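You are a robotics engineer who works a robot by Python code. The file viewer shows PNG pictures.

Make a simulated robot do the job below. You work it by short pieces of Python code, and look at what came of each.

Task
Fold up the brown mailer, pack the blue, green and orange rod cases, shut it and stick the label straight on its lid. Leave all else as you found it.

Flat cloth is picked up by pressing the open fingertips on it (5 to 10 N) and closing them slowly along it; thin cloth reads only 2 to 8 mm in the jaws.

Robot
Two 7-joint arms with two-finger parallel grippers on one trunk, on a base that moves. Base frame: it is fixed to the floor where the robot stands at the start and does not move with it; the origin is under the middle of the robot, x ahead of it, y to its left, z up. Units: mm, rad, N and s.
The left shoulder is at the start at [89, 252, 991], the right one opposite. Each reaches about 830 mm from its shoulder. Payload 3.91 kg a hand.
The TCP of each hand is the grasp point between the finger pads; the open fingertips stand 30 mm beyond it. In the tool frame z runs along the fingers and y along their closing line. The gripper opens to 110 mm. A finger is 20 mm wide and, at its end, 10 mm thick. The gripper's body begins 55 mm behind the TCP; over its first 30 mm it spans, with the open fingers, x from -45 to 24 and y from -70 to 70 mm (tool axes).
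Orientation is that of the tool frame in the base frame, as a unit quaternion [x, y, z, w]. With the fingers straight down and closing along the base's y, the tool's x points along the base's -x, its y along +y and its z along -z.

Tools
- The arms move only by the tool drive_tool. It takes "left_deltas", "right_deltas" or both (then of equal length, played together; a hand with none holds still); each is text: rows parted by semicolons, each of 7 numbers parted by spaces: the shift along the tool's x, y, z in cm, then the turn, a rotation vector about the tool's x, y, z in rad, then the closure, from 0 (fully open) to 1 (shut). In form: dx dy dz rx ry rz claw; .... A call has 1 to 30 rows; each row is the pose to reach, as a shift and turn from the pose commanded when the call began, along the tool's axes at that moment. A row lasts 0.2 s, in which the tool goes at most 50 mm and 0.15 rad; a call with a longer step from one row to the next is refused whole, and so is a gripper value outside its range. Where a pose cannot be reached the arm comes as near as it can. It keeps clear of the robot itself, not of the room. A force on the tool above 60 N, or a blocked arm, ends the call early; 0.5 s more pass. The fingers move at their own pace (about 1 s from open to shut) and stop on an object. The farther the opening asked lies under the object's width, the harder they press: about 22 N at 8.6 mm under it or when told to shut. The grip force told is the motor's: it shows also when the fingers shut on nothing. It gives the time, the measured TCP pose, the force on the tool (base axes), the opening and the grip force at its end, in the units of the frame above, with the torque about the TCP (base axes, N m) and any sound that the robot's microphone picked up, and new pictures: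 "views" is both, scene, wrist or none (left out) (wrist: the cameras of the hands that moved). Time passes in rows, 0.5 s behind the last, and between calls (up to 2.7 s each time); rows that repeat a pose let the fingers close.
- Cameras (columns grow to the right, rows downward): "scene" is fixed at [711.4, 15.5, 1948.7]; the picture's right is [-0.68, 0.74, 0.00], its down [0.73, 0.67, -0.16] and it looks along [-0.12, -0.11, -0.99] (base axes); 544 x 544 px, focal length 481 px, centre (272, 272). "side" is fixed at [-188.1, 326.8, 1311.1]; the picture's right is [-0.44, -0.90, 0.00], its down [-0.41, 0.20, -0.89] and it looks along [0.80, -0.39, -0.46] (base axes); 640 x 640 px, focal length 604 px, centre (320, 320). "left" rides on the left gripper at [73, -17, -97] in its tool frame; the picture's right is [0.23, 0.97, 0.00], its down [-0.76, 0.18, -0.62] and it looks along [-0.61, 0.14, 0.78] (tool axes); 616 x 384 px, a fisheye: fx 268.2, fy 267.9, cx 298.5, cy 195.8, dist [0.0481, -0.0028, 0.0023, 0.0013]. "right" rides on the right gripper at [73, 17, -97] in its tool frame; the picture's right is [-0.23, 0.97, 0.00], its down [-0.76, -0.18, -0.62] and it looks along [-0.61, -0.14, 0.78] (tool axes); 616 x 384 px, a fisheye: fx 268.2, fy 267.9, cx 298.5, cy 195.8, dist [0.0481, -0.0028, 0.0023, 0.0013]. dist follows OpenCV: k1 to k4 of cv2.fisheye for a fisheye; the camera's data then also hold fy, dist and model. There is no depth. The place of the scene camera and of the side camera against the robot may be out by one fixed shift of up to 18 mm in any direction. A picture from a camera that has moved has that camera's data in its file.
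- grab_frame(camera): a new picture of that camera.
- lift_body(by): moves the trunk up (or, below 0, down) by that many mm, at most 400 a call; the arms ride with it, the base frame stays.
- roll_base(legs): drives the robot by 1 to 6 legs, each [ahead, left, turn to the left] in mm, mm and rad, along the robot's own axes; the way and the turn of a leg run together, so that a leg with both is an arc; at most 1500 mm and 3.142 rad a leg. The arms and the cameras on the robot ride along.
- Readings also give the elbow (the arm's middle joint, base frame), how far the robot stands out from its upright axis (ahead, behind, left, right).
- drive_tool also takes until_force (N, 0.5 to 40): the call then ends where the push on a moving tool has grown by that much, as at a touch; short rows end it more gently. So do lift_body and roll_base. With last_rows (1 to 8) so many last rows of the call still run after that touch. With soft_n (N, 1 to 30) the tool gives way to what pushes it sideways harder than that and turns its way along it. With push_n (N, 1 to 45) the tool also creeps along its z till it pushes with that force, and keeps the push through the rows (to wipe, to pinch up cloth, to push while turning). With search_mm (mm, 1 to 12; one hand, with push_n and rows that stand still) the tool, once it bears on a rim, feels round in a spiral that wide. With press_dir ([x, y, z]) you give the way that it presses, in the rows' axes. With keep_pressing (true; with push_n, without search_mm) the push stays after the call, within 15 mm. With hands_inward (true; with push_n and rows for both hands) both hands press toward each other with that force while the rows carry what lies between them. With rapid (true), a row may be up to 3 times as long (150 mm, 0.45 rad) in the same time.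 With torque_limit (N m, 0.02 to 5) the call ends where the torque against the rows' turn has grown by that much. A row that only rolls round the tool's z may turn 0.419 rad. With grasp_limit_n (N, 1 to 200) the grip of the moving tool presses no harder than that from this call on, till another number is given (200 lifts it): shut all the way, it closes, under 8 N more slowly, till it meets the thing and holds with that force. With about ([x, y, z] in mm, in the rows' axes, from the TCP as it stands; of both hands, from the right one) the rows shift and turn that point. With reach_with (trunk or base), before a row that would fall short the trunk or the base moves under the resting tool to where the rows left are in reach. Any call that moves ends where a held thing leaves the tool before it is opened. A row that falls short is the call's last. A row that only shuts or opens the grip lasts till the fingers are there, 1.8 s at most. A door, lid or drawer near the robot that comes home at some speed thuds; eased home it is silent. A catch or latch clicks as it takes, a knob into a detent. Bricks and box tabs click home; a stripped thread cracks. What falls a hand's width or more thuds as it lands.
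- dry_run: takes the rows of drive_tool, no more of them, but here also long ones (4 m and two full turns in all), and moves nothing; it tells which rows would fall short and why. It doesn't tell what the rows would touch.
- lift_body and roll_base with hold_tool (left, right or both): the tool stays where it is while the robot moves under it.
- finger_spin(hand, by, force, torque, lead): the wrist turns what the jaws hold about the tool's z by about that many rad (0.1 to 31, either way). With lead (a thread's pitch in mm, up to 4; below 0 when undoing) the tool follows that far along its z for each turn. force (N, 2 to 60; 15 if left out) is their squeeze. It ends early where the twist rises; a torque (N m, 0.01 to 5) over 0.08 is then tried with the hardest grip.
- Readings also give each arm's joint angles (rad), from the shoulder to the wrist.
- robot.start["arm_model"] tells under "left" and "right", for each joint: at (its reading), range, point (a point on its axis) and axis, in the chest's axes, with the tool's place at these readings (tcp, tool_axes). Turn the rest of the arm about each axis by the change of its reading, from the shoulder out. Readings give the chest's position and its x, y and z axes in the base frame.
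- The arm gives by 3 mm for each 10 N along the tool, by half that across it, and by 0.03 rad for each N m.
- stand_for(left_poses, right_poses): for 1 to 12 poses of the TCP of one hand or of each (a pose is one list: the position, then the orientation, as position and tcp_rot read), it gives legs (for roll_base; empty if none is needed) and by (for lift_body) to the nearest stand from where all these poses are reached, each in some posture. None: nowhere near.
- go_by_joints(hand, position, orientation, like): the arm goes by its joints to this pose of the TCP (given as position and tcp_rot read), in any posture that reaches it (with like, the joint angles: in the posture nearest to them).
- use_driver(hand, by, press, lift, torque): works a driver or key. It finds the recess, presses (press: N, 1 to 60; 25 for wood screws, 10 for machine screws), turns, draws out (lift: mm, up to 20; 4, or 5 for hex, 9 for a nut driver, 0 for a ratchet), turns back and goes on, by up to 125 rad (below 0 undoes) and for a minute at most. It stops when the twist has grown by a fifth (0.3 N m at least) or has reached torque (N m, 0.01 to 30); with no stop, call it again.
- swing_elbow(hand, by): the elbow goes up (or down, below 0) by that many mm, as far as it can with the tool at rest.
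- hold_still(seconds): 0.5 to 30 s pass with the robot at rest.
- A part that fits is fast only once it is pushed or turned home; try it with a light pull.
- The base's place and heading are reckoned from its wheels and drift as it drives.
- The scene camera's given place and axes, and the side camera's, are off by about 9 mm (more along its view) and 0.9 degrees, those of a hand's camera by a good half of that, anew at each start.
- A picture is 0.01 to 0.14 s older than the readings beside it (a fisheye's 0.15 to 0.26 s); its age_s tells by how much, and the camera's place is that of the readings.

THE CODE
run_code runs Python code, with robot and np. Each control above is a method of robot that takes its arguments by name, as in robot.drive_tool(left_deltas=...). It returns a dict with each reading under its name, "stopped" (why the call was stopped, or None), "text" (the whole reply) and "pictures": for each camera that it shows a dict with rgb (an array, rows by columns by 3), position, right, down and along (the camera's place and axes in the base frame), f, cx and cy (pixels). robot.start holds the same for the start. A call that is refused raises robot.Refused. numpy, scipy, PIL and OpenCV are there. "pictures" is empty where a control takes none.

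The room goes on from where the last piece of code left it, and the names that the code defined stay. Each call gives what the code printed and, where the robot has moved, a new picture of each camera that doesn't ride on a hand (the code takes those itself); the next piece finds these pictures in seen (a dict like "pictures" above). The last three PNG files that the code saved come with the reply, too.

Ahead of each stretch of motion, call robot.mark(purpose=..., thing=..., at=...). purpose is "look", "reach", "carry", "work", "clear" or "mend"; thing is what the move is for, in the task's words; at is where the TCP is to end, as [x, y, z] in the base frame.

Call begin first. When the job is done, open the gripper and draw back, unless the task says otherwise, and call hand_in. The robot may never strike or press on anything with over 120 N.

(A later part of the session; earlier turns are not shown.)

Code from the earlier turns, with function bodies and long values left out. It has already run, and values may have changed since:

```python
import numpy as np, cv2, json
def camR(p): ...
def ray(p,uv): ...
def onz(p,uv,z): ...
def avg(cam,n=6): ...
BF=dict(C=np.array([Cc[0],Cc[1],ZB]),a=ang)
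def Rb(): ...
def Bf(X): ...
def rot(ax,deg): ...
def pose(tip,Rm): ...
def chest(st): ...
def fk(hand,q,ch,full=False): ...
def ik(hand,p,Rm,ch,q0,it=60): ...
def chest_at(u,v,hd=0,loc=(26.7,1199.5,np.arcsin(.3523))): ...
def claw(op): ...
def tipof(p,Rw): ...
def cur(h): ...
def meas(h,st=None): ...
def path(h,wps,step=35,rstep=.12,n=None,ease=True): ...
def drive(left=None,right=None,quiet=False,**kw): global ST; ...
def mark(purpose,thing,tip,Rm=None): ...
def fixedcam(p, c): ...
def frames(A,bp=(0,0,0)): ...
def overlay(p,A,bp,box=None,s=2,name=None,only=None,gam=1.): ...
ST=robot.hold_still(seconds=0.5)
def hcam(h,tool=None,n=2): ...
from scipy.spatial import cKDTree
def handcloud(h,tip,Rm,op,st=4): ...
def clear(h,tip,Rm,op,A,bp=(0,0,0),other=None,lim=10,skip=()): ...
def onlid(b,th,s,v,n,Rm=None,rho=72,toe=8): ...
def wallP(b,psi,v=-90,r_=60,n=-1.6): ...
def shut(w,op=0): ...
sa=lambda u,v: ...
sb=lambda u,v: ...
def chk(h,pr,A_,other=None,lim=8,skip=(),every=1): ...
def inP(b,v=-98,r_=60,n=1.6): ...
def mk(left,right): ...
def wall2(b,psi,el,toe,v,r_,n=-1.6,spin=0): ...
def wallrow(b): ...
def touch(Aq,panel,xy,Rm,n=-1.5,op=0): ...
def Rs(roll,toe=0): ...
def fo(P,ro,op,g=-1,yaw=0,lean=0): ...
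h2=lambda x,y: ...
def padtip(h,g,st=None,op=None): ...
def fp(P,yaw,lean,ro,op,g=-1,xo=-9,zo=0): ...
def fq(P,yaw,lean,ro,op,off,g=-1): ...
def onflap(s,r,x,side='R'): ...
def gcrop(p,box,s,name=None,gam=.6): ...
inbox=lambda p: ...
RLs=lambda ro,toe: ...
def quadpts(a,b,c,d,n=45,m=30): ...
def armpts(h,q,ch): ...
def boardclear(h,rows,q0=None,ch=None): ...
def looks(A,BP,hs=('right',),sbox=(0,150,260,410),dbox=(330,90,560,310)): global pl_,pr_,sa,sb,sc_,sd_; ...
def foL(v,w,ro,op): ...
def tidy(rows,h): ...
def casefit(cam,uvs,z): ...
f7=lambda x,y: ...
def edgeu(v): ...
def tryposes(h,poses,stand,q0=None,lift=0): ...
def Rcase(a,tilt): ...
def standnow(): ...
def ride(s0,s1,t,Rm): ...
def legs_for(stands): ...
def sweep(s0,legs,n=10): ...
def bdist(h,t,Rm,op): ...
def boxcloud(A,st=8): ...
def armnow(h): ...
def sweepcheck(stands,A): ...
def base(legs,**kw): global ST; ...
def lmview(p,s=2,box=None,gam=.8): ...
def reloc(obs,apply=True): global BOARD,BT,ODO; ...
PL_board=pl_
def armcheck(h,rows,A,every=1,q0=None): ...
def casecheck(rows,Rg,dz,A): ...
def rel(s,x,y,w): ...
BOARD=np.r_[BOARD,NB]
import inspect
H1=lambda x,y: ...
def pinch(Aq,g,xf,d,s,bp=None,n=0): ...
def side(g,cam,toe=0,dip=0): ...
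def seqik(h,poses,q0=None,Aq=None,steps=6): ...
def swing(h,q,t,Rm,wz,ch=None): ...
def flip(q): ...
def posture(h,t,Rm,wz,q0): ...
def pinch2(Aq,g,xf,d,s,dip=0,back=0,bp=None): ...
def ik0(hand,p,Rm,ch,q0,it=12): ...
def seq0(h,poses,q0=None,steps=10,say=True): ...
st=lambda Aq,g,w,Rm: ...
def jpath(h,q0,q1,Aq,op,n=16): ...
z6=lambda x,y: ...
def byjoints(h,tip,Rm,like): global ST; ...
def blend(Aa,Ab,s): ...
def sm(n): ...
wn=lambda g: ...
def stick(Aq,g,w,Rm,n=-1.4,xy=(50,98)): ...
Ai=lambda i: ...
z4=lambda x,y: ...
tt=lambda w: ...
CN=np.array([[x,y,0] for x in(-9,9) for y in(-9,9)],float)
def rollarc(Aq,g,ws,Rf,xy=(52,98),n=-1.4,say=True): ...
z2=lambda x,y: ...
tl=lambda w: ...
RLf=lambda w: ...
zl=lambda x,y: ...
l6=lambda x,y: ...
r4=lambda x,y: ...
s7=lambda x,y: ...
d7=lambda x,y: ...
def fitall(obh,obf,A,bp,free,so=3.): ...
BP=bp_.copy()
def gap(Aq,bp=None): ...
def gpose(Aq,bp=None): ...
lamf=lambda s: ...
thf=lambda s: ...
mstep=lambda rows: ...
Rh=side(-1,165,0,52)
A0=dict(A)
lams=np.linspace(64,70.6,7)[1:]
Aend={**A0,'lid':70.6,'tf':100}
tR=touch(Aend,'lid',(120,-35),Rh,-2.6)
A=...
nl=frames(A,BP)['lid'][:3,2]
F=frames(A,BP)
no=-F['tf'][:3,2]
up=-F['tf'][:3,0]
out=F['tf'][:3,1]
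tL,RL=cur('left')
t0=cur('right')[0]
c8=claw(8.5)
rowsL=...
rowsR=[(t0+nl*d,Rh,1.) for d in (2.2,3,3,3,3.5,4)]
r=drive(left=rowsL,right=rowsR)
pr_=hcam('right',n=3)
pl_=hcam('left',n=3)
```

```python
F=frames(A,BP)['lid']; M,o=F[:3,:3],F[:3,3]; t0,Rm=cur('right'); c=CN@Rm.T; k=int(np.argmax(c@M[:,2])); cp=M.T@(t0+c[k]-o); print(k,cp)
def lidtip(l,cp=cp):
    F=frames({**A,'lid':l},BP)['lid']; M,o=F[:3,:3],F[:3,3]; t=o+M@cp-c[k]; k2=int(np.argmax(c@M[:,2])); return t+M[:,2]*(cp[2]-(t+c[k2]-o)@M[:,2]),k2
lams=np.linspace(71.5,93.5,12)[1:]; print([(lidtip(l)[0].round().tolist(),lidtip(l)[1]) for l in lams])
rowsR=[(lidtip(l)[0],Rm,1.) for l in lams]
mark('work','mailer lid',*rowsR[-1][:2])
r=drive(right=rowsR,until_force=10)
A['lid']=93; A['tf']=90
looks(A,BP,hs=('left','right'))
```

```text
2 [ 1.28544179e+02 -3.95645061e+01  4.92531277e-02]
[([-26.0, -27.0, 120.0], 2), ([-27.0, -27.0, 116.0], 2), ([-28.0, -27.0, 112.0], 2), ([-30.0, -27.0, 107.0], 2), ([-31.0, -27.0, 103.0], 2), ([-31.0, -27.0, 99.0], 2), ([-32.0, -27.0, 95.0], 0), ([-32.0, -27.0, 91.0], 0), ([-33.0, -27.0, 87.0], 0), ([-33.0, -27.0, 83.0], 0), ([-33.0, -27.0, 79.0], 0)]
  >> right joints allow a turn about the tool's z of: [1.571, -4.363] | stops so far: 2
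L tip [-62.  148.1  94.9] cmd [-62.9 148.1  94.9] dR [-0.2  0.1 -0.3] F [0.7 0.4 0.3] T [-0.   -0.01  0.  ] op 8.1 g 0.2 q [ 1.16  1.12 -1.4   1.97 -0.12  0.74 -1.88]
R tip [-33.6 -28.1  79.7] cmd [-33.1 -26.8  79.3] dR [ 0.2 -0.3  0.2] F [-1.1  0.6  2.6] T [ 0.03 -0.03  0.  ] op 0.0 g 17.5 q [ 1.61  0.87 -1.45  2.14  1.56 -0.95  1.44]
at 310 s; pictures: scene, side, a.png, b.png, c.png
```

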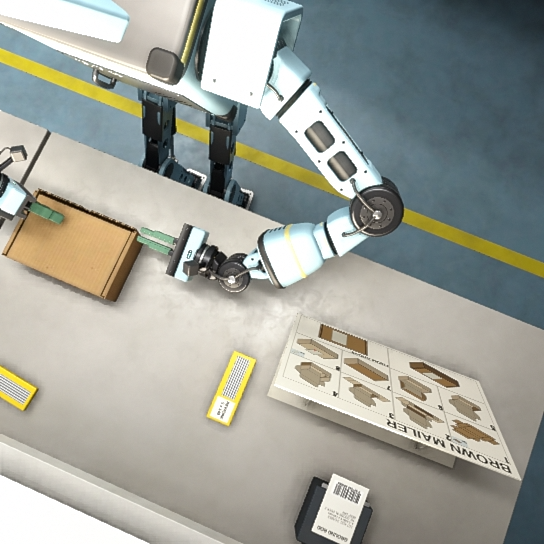

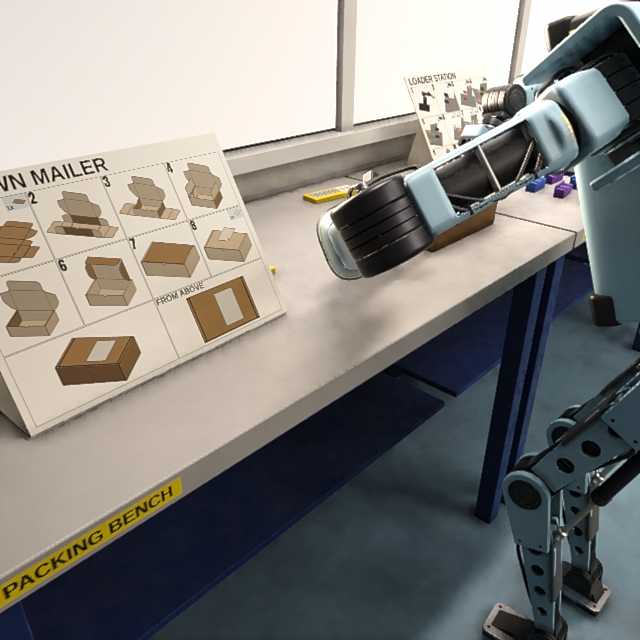

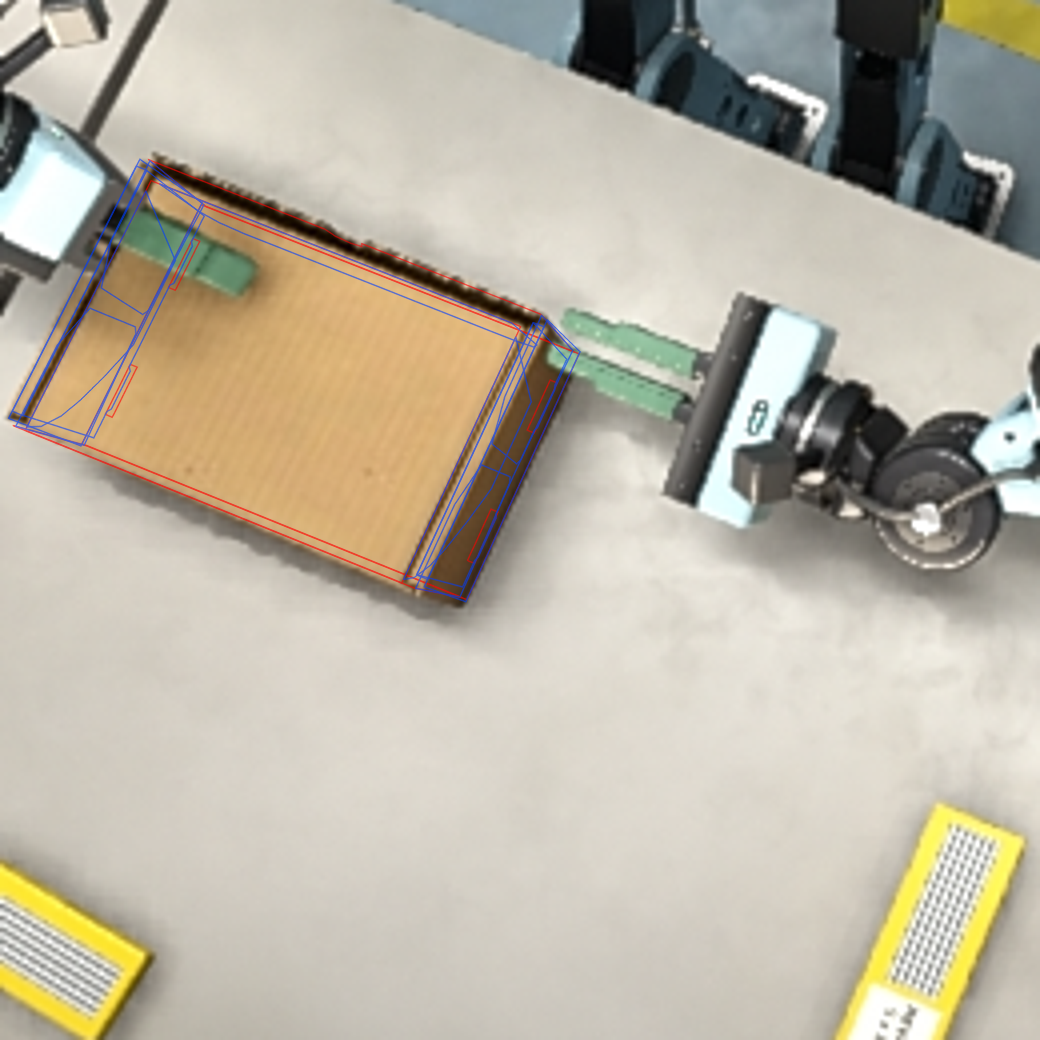

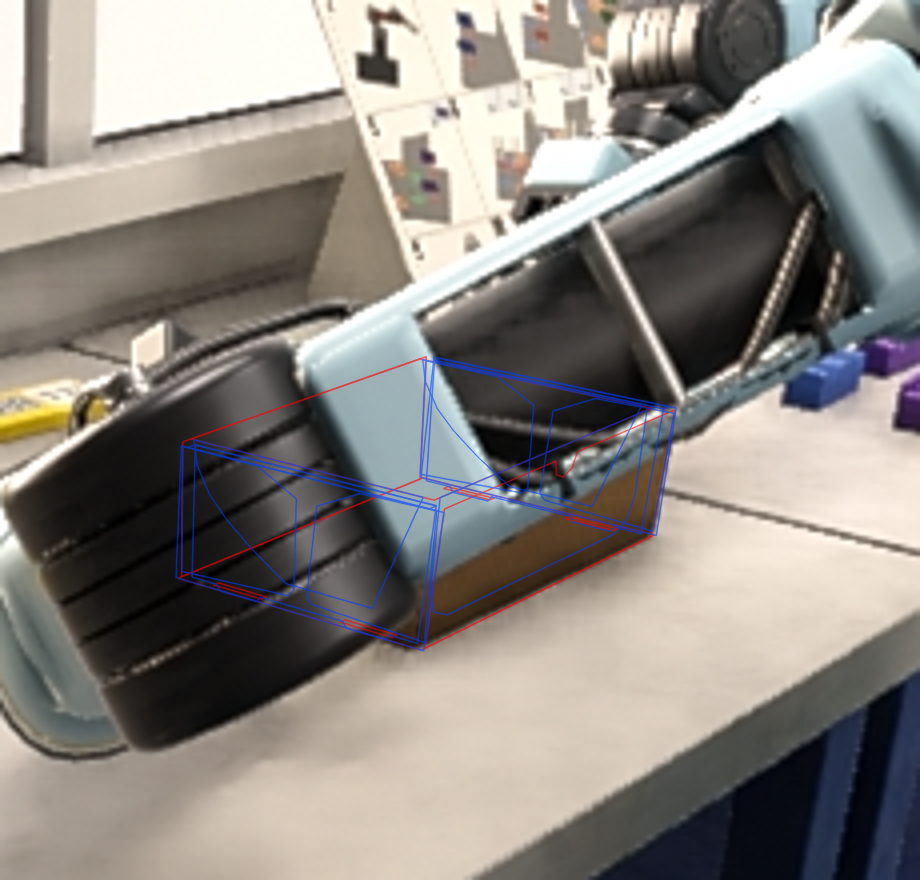

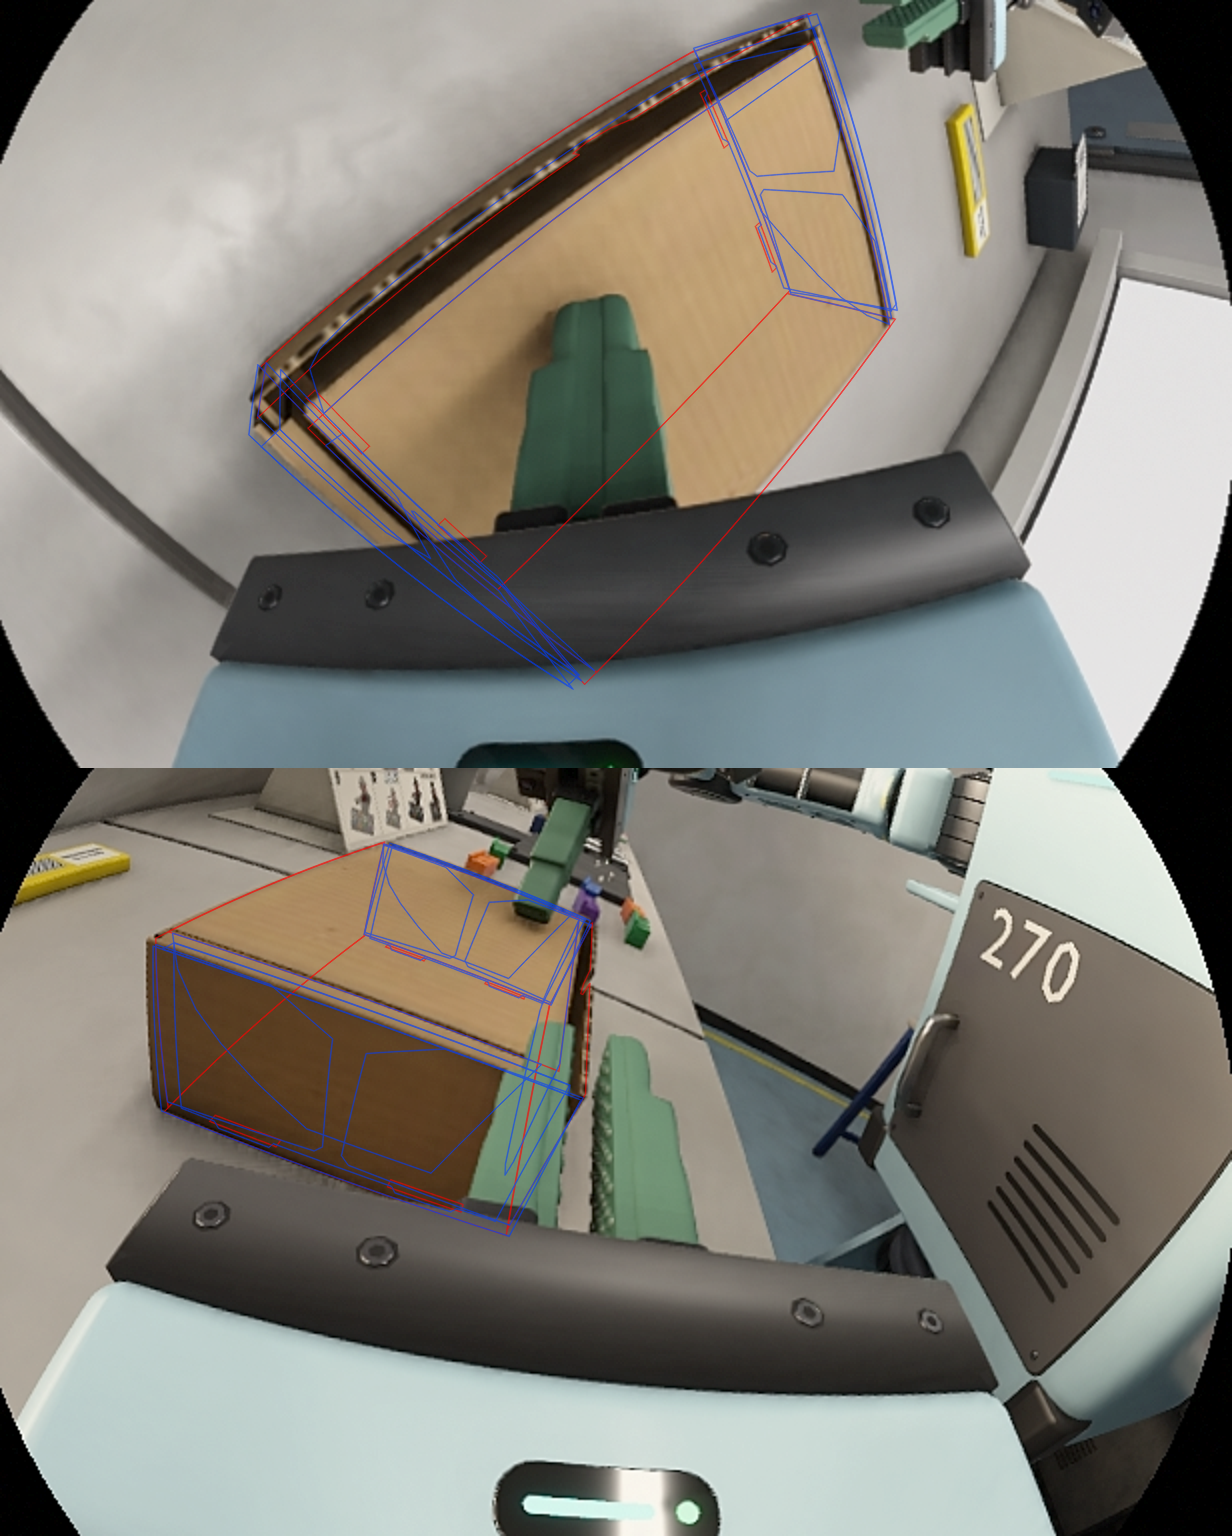

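```python
t0,Rm=cur('right')
rowsR=[(t0+[0,0,-d],Rm,1.) for d in (1.5,3,4.5,6,7.5,9)]
r=drive(right=rowsR,until_force=6)
print(r['text'][-600:])
pl_=hcam('left',n=3); overlay(pl_,A,BP,(60,20,330,250),4,'c.png',gam=.6); gcrop(pl_,(60,20,330,250),4,'b.png',gam=.6);
```

```text
STOPPED: stopped in row 5 (right hand): the force on the tool changed by as much as was asked; the commanded pose now lies on the row's line, as far along as the tool got
  >> right joints allow a turn about the tool's z of: [1.571, -4.363] | stops so far: 2 | stopped in row 5 (right hand): the force on the tool changed by as much as was asked; the commanded pose now lies on the row's line, as far along as the tool got
L tip [-62.1 148.   94.9] cmd [-62.9 148.1  94.9] dR [-0.1  0.2 -0.3] F [ 0.2 -0.1 -0.1] T [ 0.   -0.02 -0.04] op 8.1 g 0.0 q [ 1.16  1.12 -1.4   1.97 -0.12  0.74 -1.88]
R tip [-32.3 -28.1  78.2] cmd [-32.3 -27.8  77.4] dR [0. 0. 0.] F [ 0.1 -0.1  3.1] T [ 0.04 -0.01  0.01] op 0.0 g 17.1 q [ 1.61  0.87 -1.44  2.14  1.56 -0.94  1.44]
gles: [1.607, 0.867, -1.445, 2.145, 1.557, -0.944, 1.438]
right_elbow: [860.7, -941.4, 1115.4]
right joints allow a turn about the tool's z of: [1.571, -4.363]
trunk travel left (down, up): [-448.0, 66.0]
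robot x, y, heading: [415.7, -604.2, 0.414]
stands out: [444.0, 280.0, 610.0, 554.0]
chest position: [441.8, -593.2, 1196.7]
chest axes: [[0.8555, 0.3748, -0.3573], [-0.4013, 0.9159, -0.0001], [0.3272, 0.1434, 0.934]]
stops so far: 2
stopped in row 5 (right hand): the force on the tool changed by as much as was asked; the commanded pose now lies on the row's line, as far along as the tool got
at 311 s; pictures: scene, side, c.png, b.png
```

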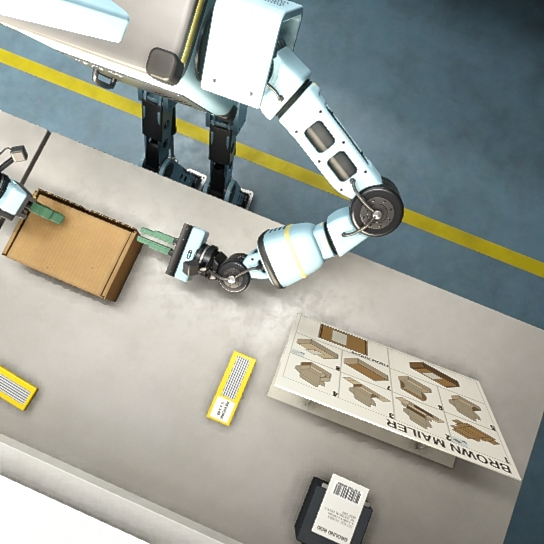

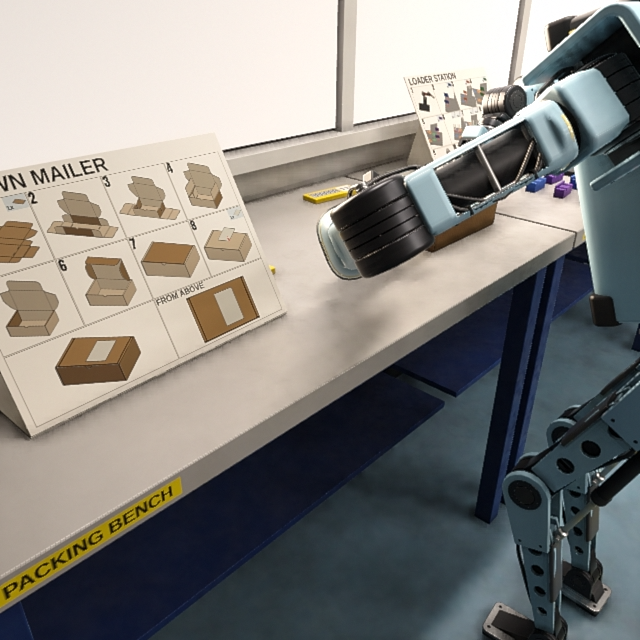

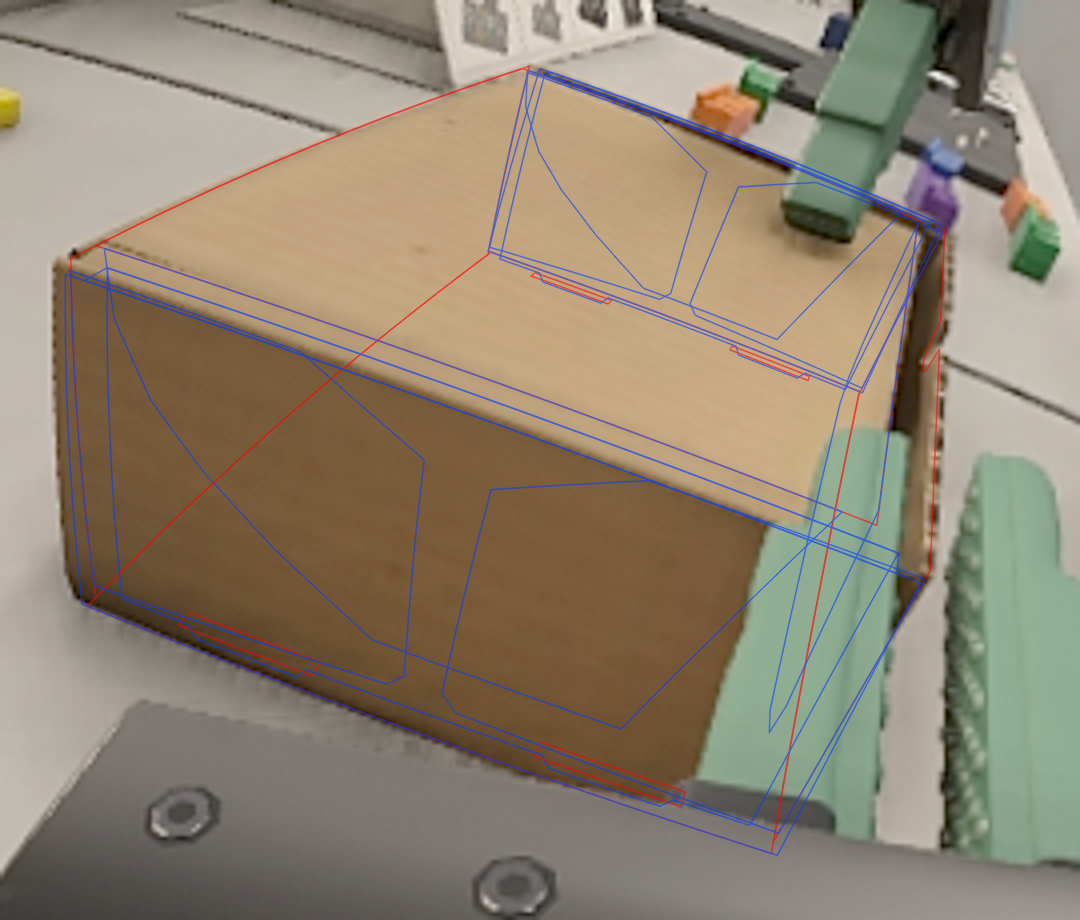

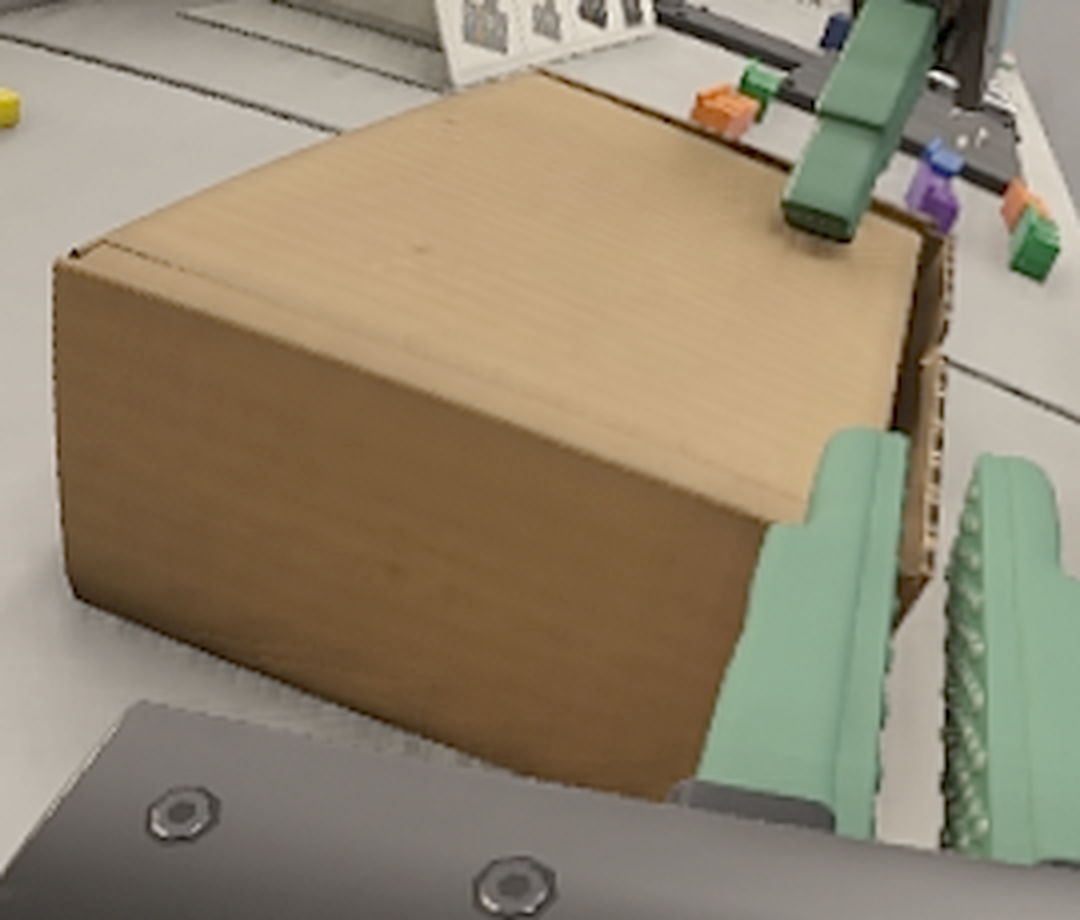

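```python
t0,Rm=cur('right')
rowsR=[(t0+[0,0,d],Rm,1.) for d in (2,5,10,16)]
mark('clear','mailer lid',*rowsR[-1][:2])
r=drive(right=rowsR)
pl_=hcam('left',n=3); gcrop(pl_,(60,20,330,250),4,'b.png',gam=.6);
```

```text
>> right joints allow a turn about the tool's z of: [1.571, -4.363] | stops so far: 2
L tip [-61.9 148.1  95. ] cmd [-62.9 148.1  94.9] dR [-0.2  0.1 -0.3] F [-0.2  0.1  0.6] T [ 0.01 -0.02 -0.01] op 8.1 g 0.0 q [ 1.16  1.12 -1.4   1.97 -0.12  0.74 -1.88]
R tip [-34.6 -27.5  92.8] cmd [-32.3 -27.8  93.4] dR [ 0. -0. -0.] F [ 1.2 -0.1  0.6] T [ 0.03  0.01 -0.02] op 0.0 g 17.5 q [ 1.63  0.87 -1.42  2.16  1.58 -0.97  1.46]
at 312 s; pictures: scene, side, b.png
```

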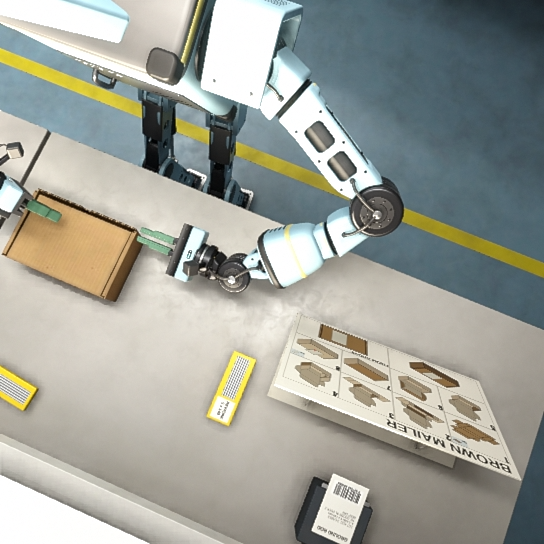

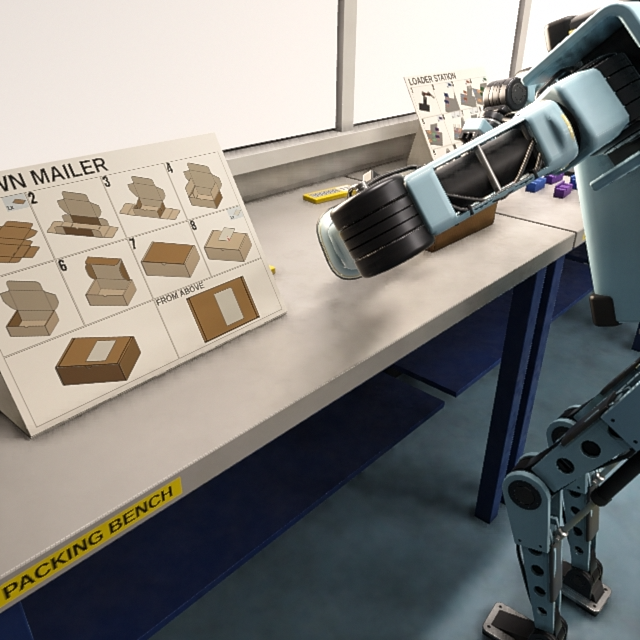

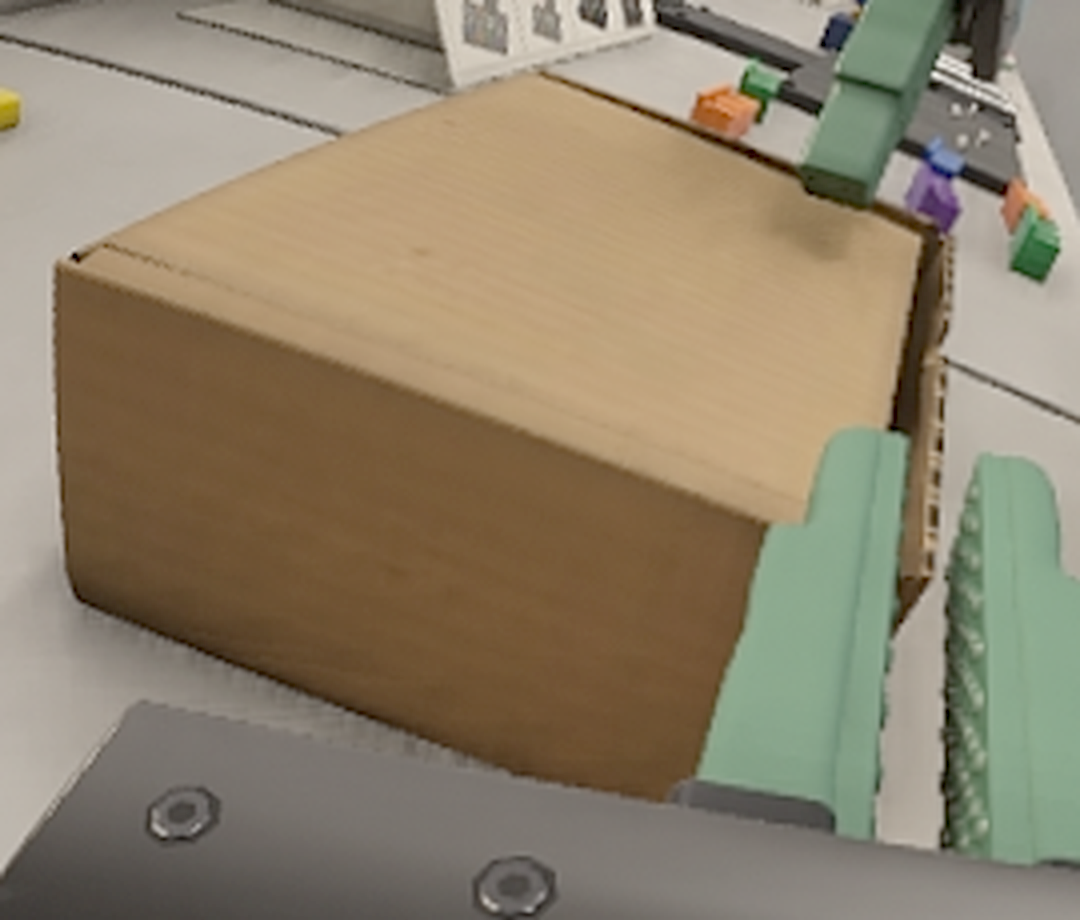

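```python
A['lid']=94.2; A['tf']=86
sc_=fixedcam(avg('scene',8),'scene'); sd_=fixedcam(avg('side',8),'side')
gcrop(sc_,(285,460,385,544),11,'a.png',gam=.9); gcrop(sd_,(175,265,275,355),11,'b.png',gam=1.); gcrop(PL_board,(80,0,240,100),7,'c.png',gam=.7)
```

```text
at 312 s; pictures: a.png, b.png, c.png
```

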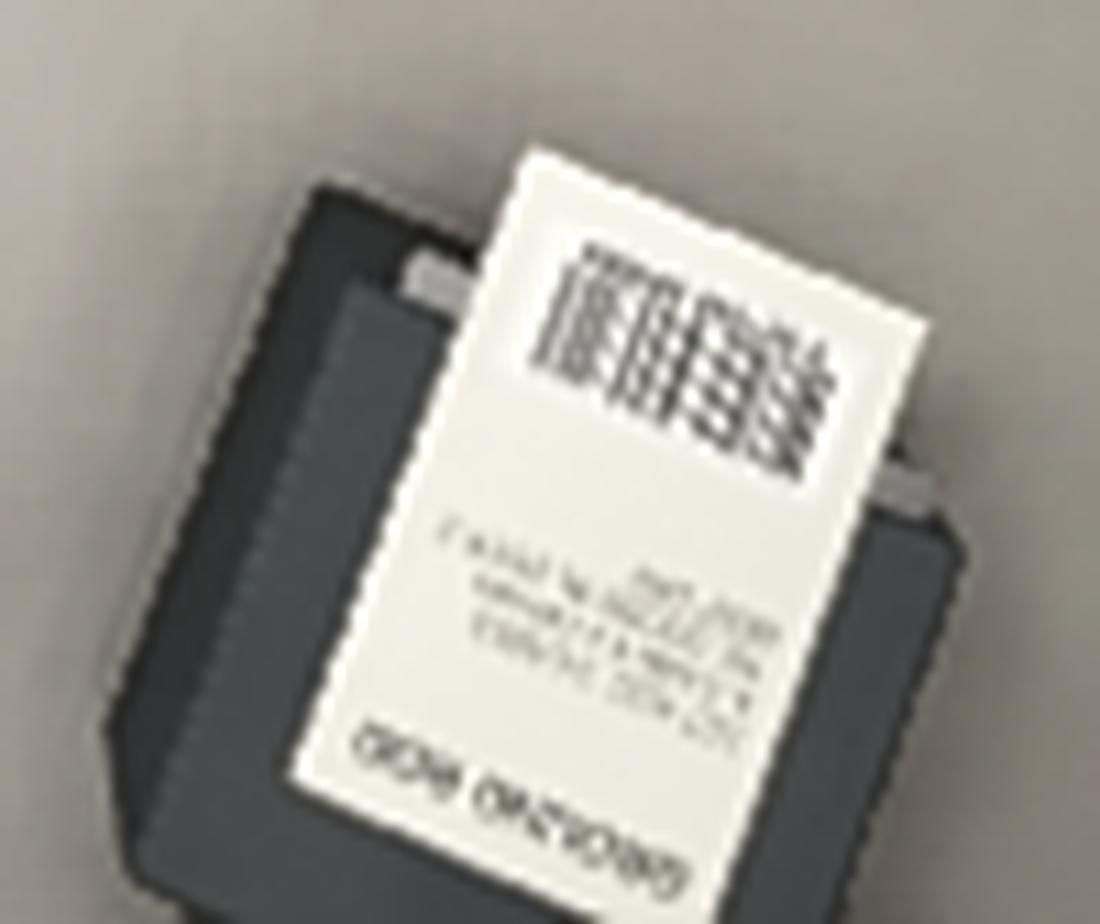

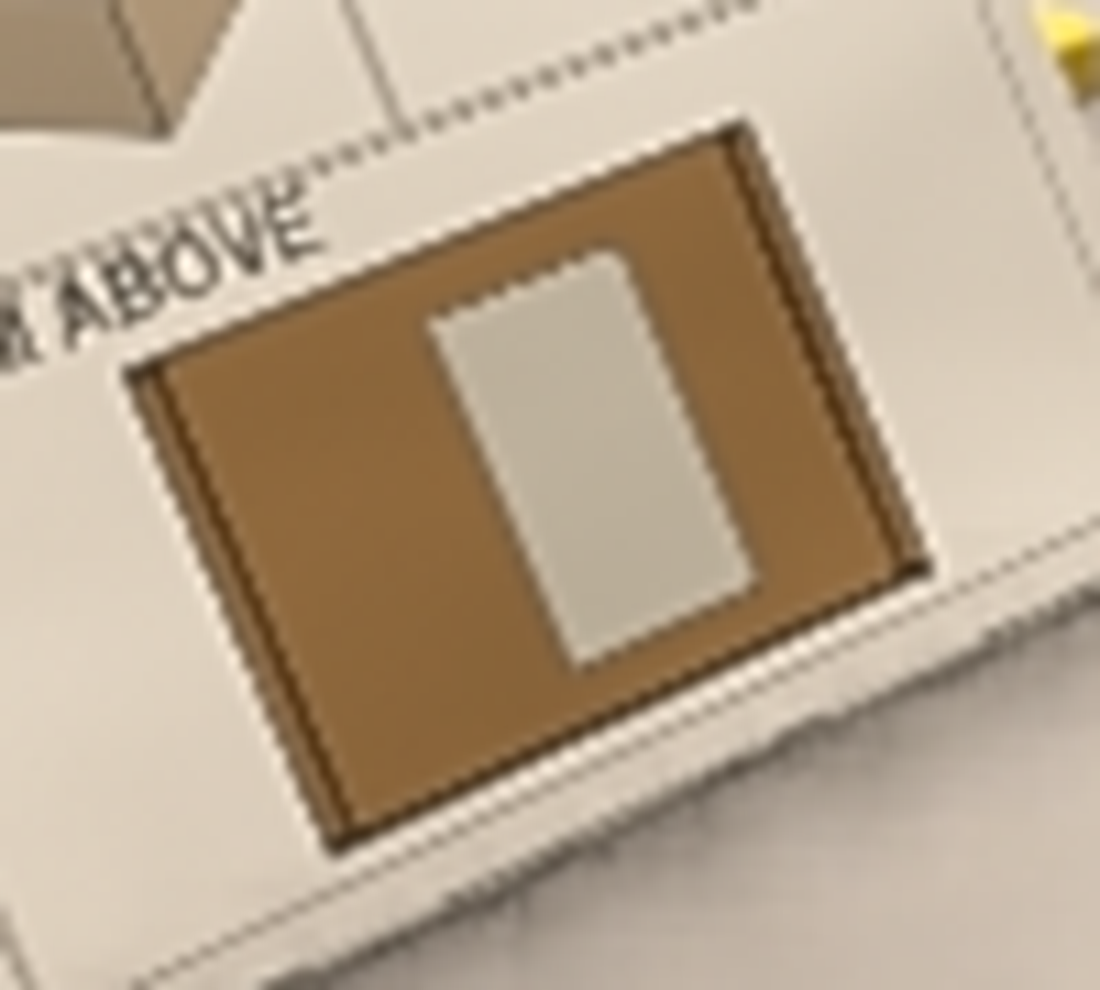

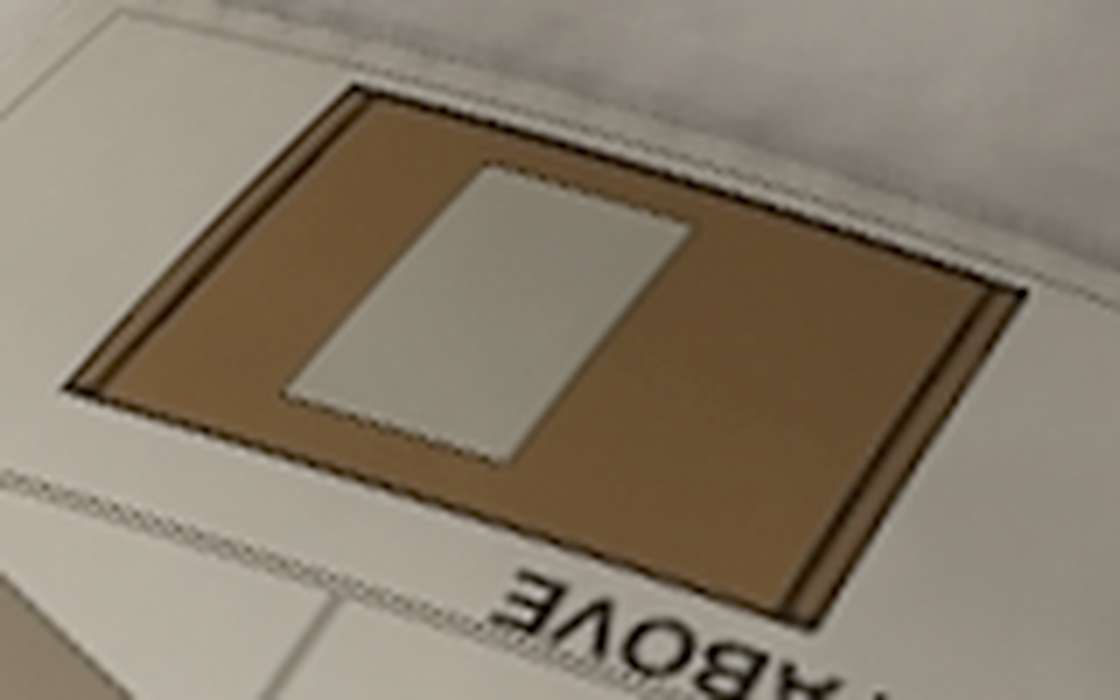

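```python
def undist(p,uv): d=ray(p,uv)@camR(p).T; return d[:2]/d[2]
# side camera: back-left, back-right, front-right, front-left
dst=np.float32([[77.6,121.6],[77.6,-121.6],[-77.6,-121.6],[-77.6,121.6]])
for p,f,box,lab in ((sd_,lambda x,y:np.array([175+x/11,265+y/11]),[(124,373),(745,120),(932,572),(335,855)],[(424,319),(617,242),(762,585),(576,671)]),
                    (PL_board,lambda x,y:np.array([80+x/7,y/7]),[(816,631),(62,389),(355,85),(1029,291)],[(505,466),(280,395),(487,162),(695,226)])):
    Hh=cv2.getPerspectiveTransform(np.float32([undist(p,f(*q)) for q in box])*100,dst)
    L_=cv2.perspectiveTransform(np.float32([[undist(p,f(*q)) for q in lab]])*100,Hh)[0]; print(L_.round(1).tolist(),L_.mean(0).round(1))
s11=lambda x,y:np.array([285+x/11,460+y/11])
LB=np.array([Bf(onz(sc_,s11(*q),861+75)) for q in [(531,143),(932,322),(285,775)]]); print(LB.round(1))
e1=LB[2]-LB[0]; e2=LB[1]-LB[0]; print(np.linalg.norm(e1),np.degrees(np.arctan2(e1[1],e1[0])),np.linalg.norm(e2),np.degrees(np.arctan2(e2[1],e2[0]))-90)
for nm,q,z in (('bar front',(420,246),73),('bar back',(398,292),73),('disp top FR',(350,278),71),('disp bot FR',(322,180),-1)): print(nm,Bf(onz(sc_,s11(*q),861+z)).round(1))
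Rl=side(-1,0,0,3); tg=np.array([LB[0][0]+13,LB[0][1]+22,76])
def trystand(h,stand,poses,q0,wz=None,lift=0):
    ch=chest_at(*stand,loc=(24,1197+lift,np.arcsin(.357))); q=np.array(q0,float); BB=cKDTree((BOARD-BF['C'])@Rb())
    for i,(t,Rm) in enumerate(poses):
        q,e1,e2=ik(h,*pose(t,Rm),ch,q,it=40) if i==0 else ik0(h,*pose(t,Rm),ch,q,it=30)
        if i==0 and wz: q=swing(h,q,t,Rm,wz,ch)
        sh,el,wr=[Bf(x) for x in armpts(h,q,ch)]; hc=np.concatenate(list(handcloud(h,np.asarray(t,float),Rm,20,8).values()))
        print(stand,np.round(t),f"d{np.linalg.norm(wr-sh):.0f} e{e1:.0f}/{e2:.2f} board fa{BB.query(np.linspace(el,wr,12))[0].min()-62:.0f} h{BB.query(hc)[0].min():.0f} el",el.round().astype(int),q.round(2))
    return q
for stand in ((-320,520,0),(-320,580,0),(-330,500,10),(-345,500,12),(-340,540,8)):
    trystand('right',stand,[(tg,Rl)],[1.5,.5,-1.5,1.,0,1.3,-.4],240)
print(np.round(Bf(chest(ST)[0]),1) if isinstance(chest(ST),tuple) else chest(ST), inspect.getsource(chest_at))
```

```text
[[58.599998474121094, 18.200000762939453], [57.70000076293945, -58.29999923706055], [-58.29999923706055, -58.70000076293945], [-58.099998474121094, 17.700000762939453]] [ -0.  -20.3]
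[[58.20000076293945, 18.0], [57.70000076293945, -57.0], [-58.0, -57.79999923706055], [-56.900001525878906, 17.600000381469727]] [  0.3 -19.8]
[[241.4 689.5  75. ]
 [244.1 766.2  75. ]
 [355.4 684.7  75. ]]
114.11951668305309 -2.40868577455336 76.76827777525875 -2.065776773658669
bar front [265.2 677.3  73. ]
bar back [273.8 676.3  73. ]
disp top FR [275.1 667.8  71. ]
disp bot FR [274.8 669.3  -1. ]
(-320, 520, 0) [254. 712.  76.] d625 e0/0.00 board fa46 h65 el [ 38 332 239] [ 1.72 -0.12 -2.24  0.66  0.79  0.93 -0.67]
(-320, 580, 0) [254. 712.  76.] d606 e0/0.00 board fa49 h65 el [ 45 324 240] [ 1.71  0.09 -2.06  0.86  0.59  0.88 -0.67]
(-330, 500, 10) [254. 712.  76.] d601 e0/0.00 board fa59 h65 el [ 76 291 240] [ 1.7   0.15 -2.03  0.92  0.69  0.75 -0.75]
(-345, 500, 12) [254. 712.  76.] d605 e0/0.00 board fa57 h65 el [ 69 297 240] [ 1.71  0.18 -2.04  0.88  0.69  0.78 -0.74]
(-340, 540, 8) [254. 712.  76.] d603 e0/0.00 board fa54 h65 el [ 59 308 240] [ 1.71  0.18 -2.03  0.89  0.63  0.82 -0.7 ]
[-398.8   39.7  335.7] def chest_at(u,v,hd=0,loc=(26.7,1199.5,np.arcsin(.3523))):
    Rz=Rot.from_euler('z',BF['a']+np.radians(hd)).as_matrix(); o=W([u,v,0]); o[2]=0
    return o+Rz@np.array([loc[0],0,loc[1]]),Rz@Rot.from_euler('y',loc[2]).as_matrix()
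at 312 s; pictures: none, as the robot has not moved
```

```python
S0=standnow(); S1=np.array([-335,520,8.]); print(S0)
tL,RL=cur('left'); tR,RR=cur('right')
parkL=(rel(S0,235,405,215),side(1,135,-10,62)); parkR=(rel(S0,320,-230,200),side(-1,120,0,50))
print(parkL[0],parkR[0])
qLp=seq0('left',[((-85,215,135),side(1,90,0,12)),((-140,330,190),side(1,110,-5,40)),parkL])
qRp=seq0('right',[((-50,-70,150),side(-1,150,0,52)),parkR])
ch1=chest_at(*S1,loc=(28.5,1196.7,np.arcsin(.3573)))
Rl=rot('z',-2.2)@side(-1,0,0,3); tg=np.array([LB[0][0]+9.5,LB[0][1]+14,75.5])
DISP=np.array([[u,v,w] for u in np.linspace(275,382,12) for v in np.linspace(665,785,12) for w in np.linspace(0,72,8)])
def jpath2(h,q0,q1,ch,n=12,op=24):
    BB=cKDTree((BOARD-BF['C'])@Rb()); DT=cKDTree(DISP)
    for a in np.linspace(0,1,n+1):
        q=q0+a*(q1-q0); p,Rw=fk(h,q,ch); t=tipof(p,Rw); Rm=Rb().T@Rw; sh,el,wr=[Bf(x) for x in armpts(h,q,ch)]
        hc=np.concatenate(list(handcloud(h,t,Rm,op,8).values())); P=np.linspace(el,wr,12)
        print(t.round().astype(int),'wr',wr.round().astype(int),'el',el.round().astype(int),'disp',round(DT.query(hc)[0].min()),'board',round(BB.query(hc)[0].min()),round(BB.query(P)[0].min()-62),'low',round(hc[:,2].min()),'umax',round(hc[:,0].max()))
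pre=(tg+[-6,-85,38],Rl)
q,e1,e2=ik('right',*pose(*pre),ch1,[1.5,.5,-1.5,1.,0,1.3,-.4],it=50); qpre=swing('right',q,*pre,265,ch1); print(qpre.round(2))
jpath2('right',qRp,qpre,ch1)
trystand('right',tuple(S1),[pre,(tg+[0,-40,0],Rl),(tg,Rl)],qpre);
```

```text
[-4.27230547e+02  4.01517340e+01 -5.68275210e-02]
[-191.82897241  444.91845543  215.        ] [-107.45882448 -190.16553754  200.        ]
[-85 215 135] d358 e0/0.00 board fa97 h97 low108 el [-309  615  284] q [ 1.3   1.41 -1.39  2.15 -0.32  0.76 -1.8 ]
[-140  330  190] d305 e0/0.00 board fa215 h196 low179 el [-436  619  368] q [ 1.49  1.86 -1.2   2.34 -0.69  1.04 -1.61]
[-192  445  215] d317 e0/0.00 board fa302 h240 low207 el [-515  591  392] q [ 1.59  2.11 -1.07  2.3  -0.86  1.41 -1.97]
[-50 -70 150] d331 e0/0.00 board fa322 h322 low139 el [-185 -481  293] q [ 1.72  1.02 -1.34  2.25  1.76 -1.06  1.68]
[-107 -190  200] d301 e0/0.00 board fa372 h344 low190 el [-329 -543  329] q [ 1.77  1.5  -1.25  2.36  2.15 -1.17  1.83]
[ 1.76  0.5  -1.93  1.31  0.54  0.66 -0.73]
[ 14 338 200] wr [ 34 198 369] el [-156  -43  329] disp 421 board 165 276 low 187 umax 96
[ 75 356 192] wr [ 63 206 353] el [-129  -33  323] disp 374 board 134 257 low 176 umax 130
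[131 373 185] wr [ 90 217 335] el [-104  -22  317] disp 335 board 121 237 low 167 umax 164
[183 389 178] wr [116 230 315] el [-80  -8 311] disp 303 board 125 217 low 160 umax 203
[228 406 173] wr [138 246 293] el [-57   7 304] disp 274 board 119 199 low 153 umax 240
[265 426 169] wr [159 263 271] el [-36  25 299] disp 248 board 112 181 low 149 umax 282
[293 448 166] wr [176 281 248] el [-16  44 293] disp 224 board 117 166 low 133 umax 313
[311 474 163] wr [192 300 225] el [  2  65 288] disp 199 board 115 154 low 102 umax 331
[319 502 159] wr [204 320 203] el [ 18  87 282] disp 171 board 117 145 low 83 umax 338
[315 533 154] wr [215 339 181] el [ 32 110 278] disp 142 board 115 140 low 67 umax 337
[301 565 145] wr [224 359 161] el [ 44 135 273] disp 111 board 98 135 low 64 umax 326
[277 594 132] wr [231 379 142] el [ 54 160 269] disp 81 board 86 120 low 67 umax 342
[245 619 113] wr [236 399 125] el [ 62 186 265] disp 56 board 76 106 low 54 umax 346
(np.float64(-335.0), np.float64(520.0), np.float64(8.0)) [245. 619. 114.] d548 e0/0.00 board fa106 h76 el [ 53 183 247] [ 1.69  0.51 -1.8   1.29  0.36  0.64 -0.61]
(np.float64(-335.0), np.float64(520.0), np.float64(8.0)) [251. 664.  76.] d580 e0/0.00 board fa71 h66 el [ 55 237 219] [ 1.61  0.34 -1.79  1.08  0.36  0.68 -0.64]
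(np.float64(-335.0), np.float64(520.0), np.float64(8.0)) [251. 704.  76.] d593 e0/0.00 board fa52 h56 el [ 56 273 215] [ 1.6   0.23 -1.79  0.98  0.36  0.67 -0.63]
at 312 s; pictures: none, as the robot has not moved
```

```python
parkL=(rel(S0,290,340,190),side(1,135,-5,62))
rowsL=path('left',[((-80,205,128),side(1,88,0,12),8),((-118,310,172),side(1,112,-3,40),0),(*parkL,0)],step=40,rstep=.135)
rowsR=path('right',[((-50,-70,150),side(-1,150,0,52),6),(*parkR,24)],n=len(rowsL))
rowsL=tidy(rowsL,'left'); rowsR=tidy(rowsR,'right')
print(len(rowsL),mstep(rowsL),mstep(rowsR)); o=armcheck('left',rowsL,A); o=armcheck('right',rowsR,A)
mark('clear','mailer',*rowsR[-1][:2])
r=drive(left=rowsL,right=rowsR)
legs=sweepcheck([tuple(S1)],A); print(legs)
looks(A,BP,hs=('right',))
```

```text
14 0.12226996942265786 0.06784148690288788
box arm/hand 199 43 board arm/hand 91 91 ik 0 q [ 1.63  1.79 -1.1   2.34 -1.01  1.35 -1.73] el [-420.  622.  356.]
box arm/hand 150 26 board arm/hand 302 304 ik 0 q [ 1.77  1.5  -1.25  2.36  2.15 -1.17  1.83] el [-329. -543.  329.]
  >> left joints allow a turn about the tool's z of: [1.222, -5.585] | right joints allow a turn about the tool's z of: [1.047, -4.887] | stops so far: 2
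L tip [-135.2  381.1  190.2] cmd [-136.9  379.9  190. ] dR [-0.   0.3 -0.5] F [-0.2 -0.2 -0.3] T [ 0.    0.01 -0.02] op 0.0 g 17.5 q [ 1.63  1.78 -1.12  2.32 -1.02  1.36 -1.74]
R tip [-107.6 -188.1  200.6] cmd [-107.5 -190.2  200. ] dR [ 0.1  0.1 -0.1] F [ 0.1 -0.9 -0.6] T [0.01 0.01 0.03] op 24.2 g 0.0 q [ 1.71  1.5  -1.21  2.36  2.14 -1.16  1.84]
[-415.0, 87.0, 1.0] r el[-308, -494, 330] tip[-92, -138, 200] box 274/125 board 358/349 l el[-412, 670, 356] tip[-129, 431, 190] box 383/320 board 223/183
[-403.0, 135.0, 2.0] r el[-289, -445, 330] tip[-77, -86, 200] box 251/115 board 353/356 l el[-409, 717, 356] tip[-123, 483, 190] box 403/366 board 218/164
[-392.0, 183.0, 2.0] r el[-270, -396, 330] tip[-63, -34, 200] box 236/114 board 356/358 l el[-406, 765, 356] tip[-117, 534, 190] box 426/414 board 213/156
[-382.0, 230.0, 3.0] r el[-251, -346, 330] tip[-50, 19, 200] box 228/115 board 366/369 l el[-404, 812, 356] tip[-111, 586, 190] box 454/463 board 208/152
[-373.0, 278.0, 4.0] r el[-234, -296, 330] tip[-38, 71, 200] box 220/117 board 384/386 l el[-403, 860, 356] tip[-107, 638, 190] box 485/512 board 204/148
[-364.0, 327.0, 5.0] r el[-217, -246, 330] tip[-26, 124, 200] box 215/115 board 405/380 l el[-402, 907, 356] tip[-103, 690, 190] box 519/562 board 200/144
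[-356.0, 375.0, 6.0] r el[-200, -196, 330] tip[-15, 177, 200] box 211/119 board 424/326 l el[-402, 955, 356] tip[-100, 741, 190] box 555/613 board 197/141
[-348.0, 423.0, 6.0] r el[-185, -145, 330] tip[-4, 230, 200] box 208/142 board 378/272 l el[-403, 1003, 356] tip[-98, 793, 190] box 594/664 board 195/139
[-341.0, 471.0, 7.0] r el[-170, -95, 330] tip[5, 283, 200] box 206/167 board 325/218 l el[-404, 1050, 356] tip[-96, 845, 190] box 633/715 board 194/137
[-335.0, 520.0, 8.0] r el[-156, -44, 330] tip[14, 337, 200] box 203/191 board 273/165 l el[-406, 1098, 356] tip[-95, 897, 190] box 675/766 board 203/136
[[125.34743985019105, 472.697226794857, 0.1406181675062168]]
at 316 s; pictures: scene, side, a.png, b.png, c.png
```

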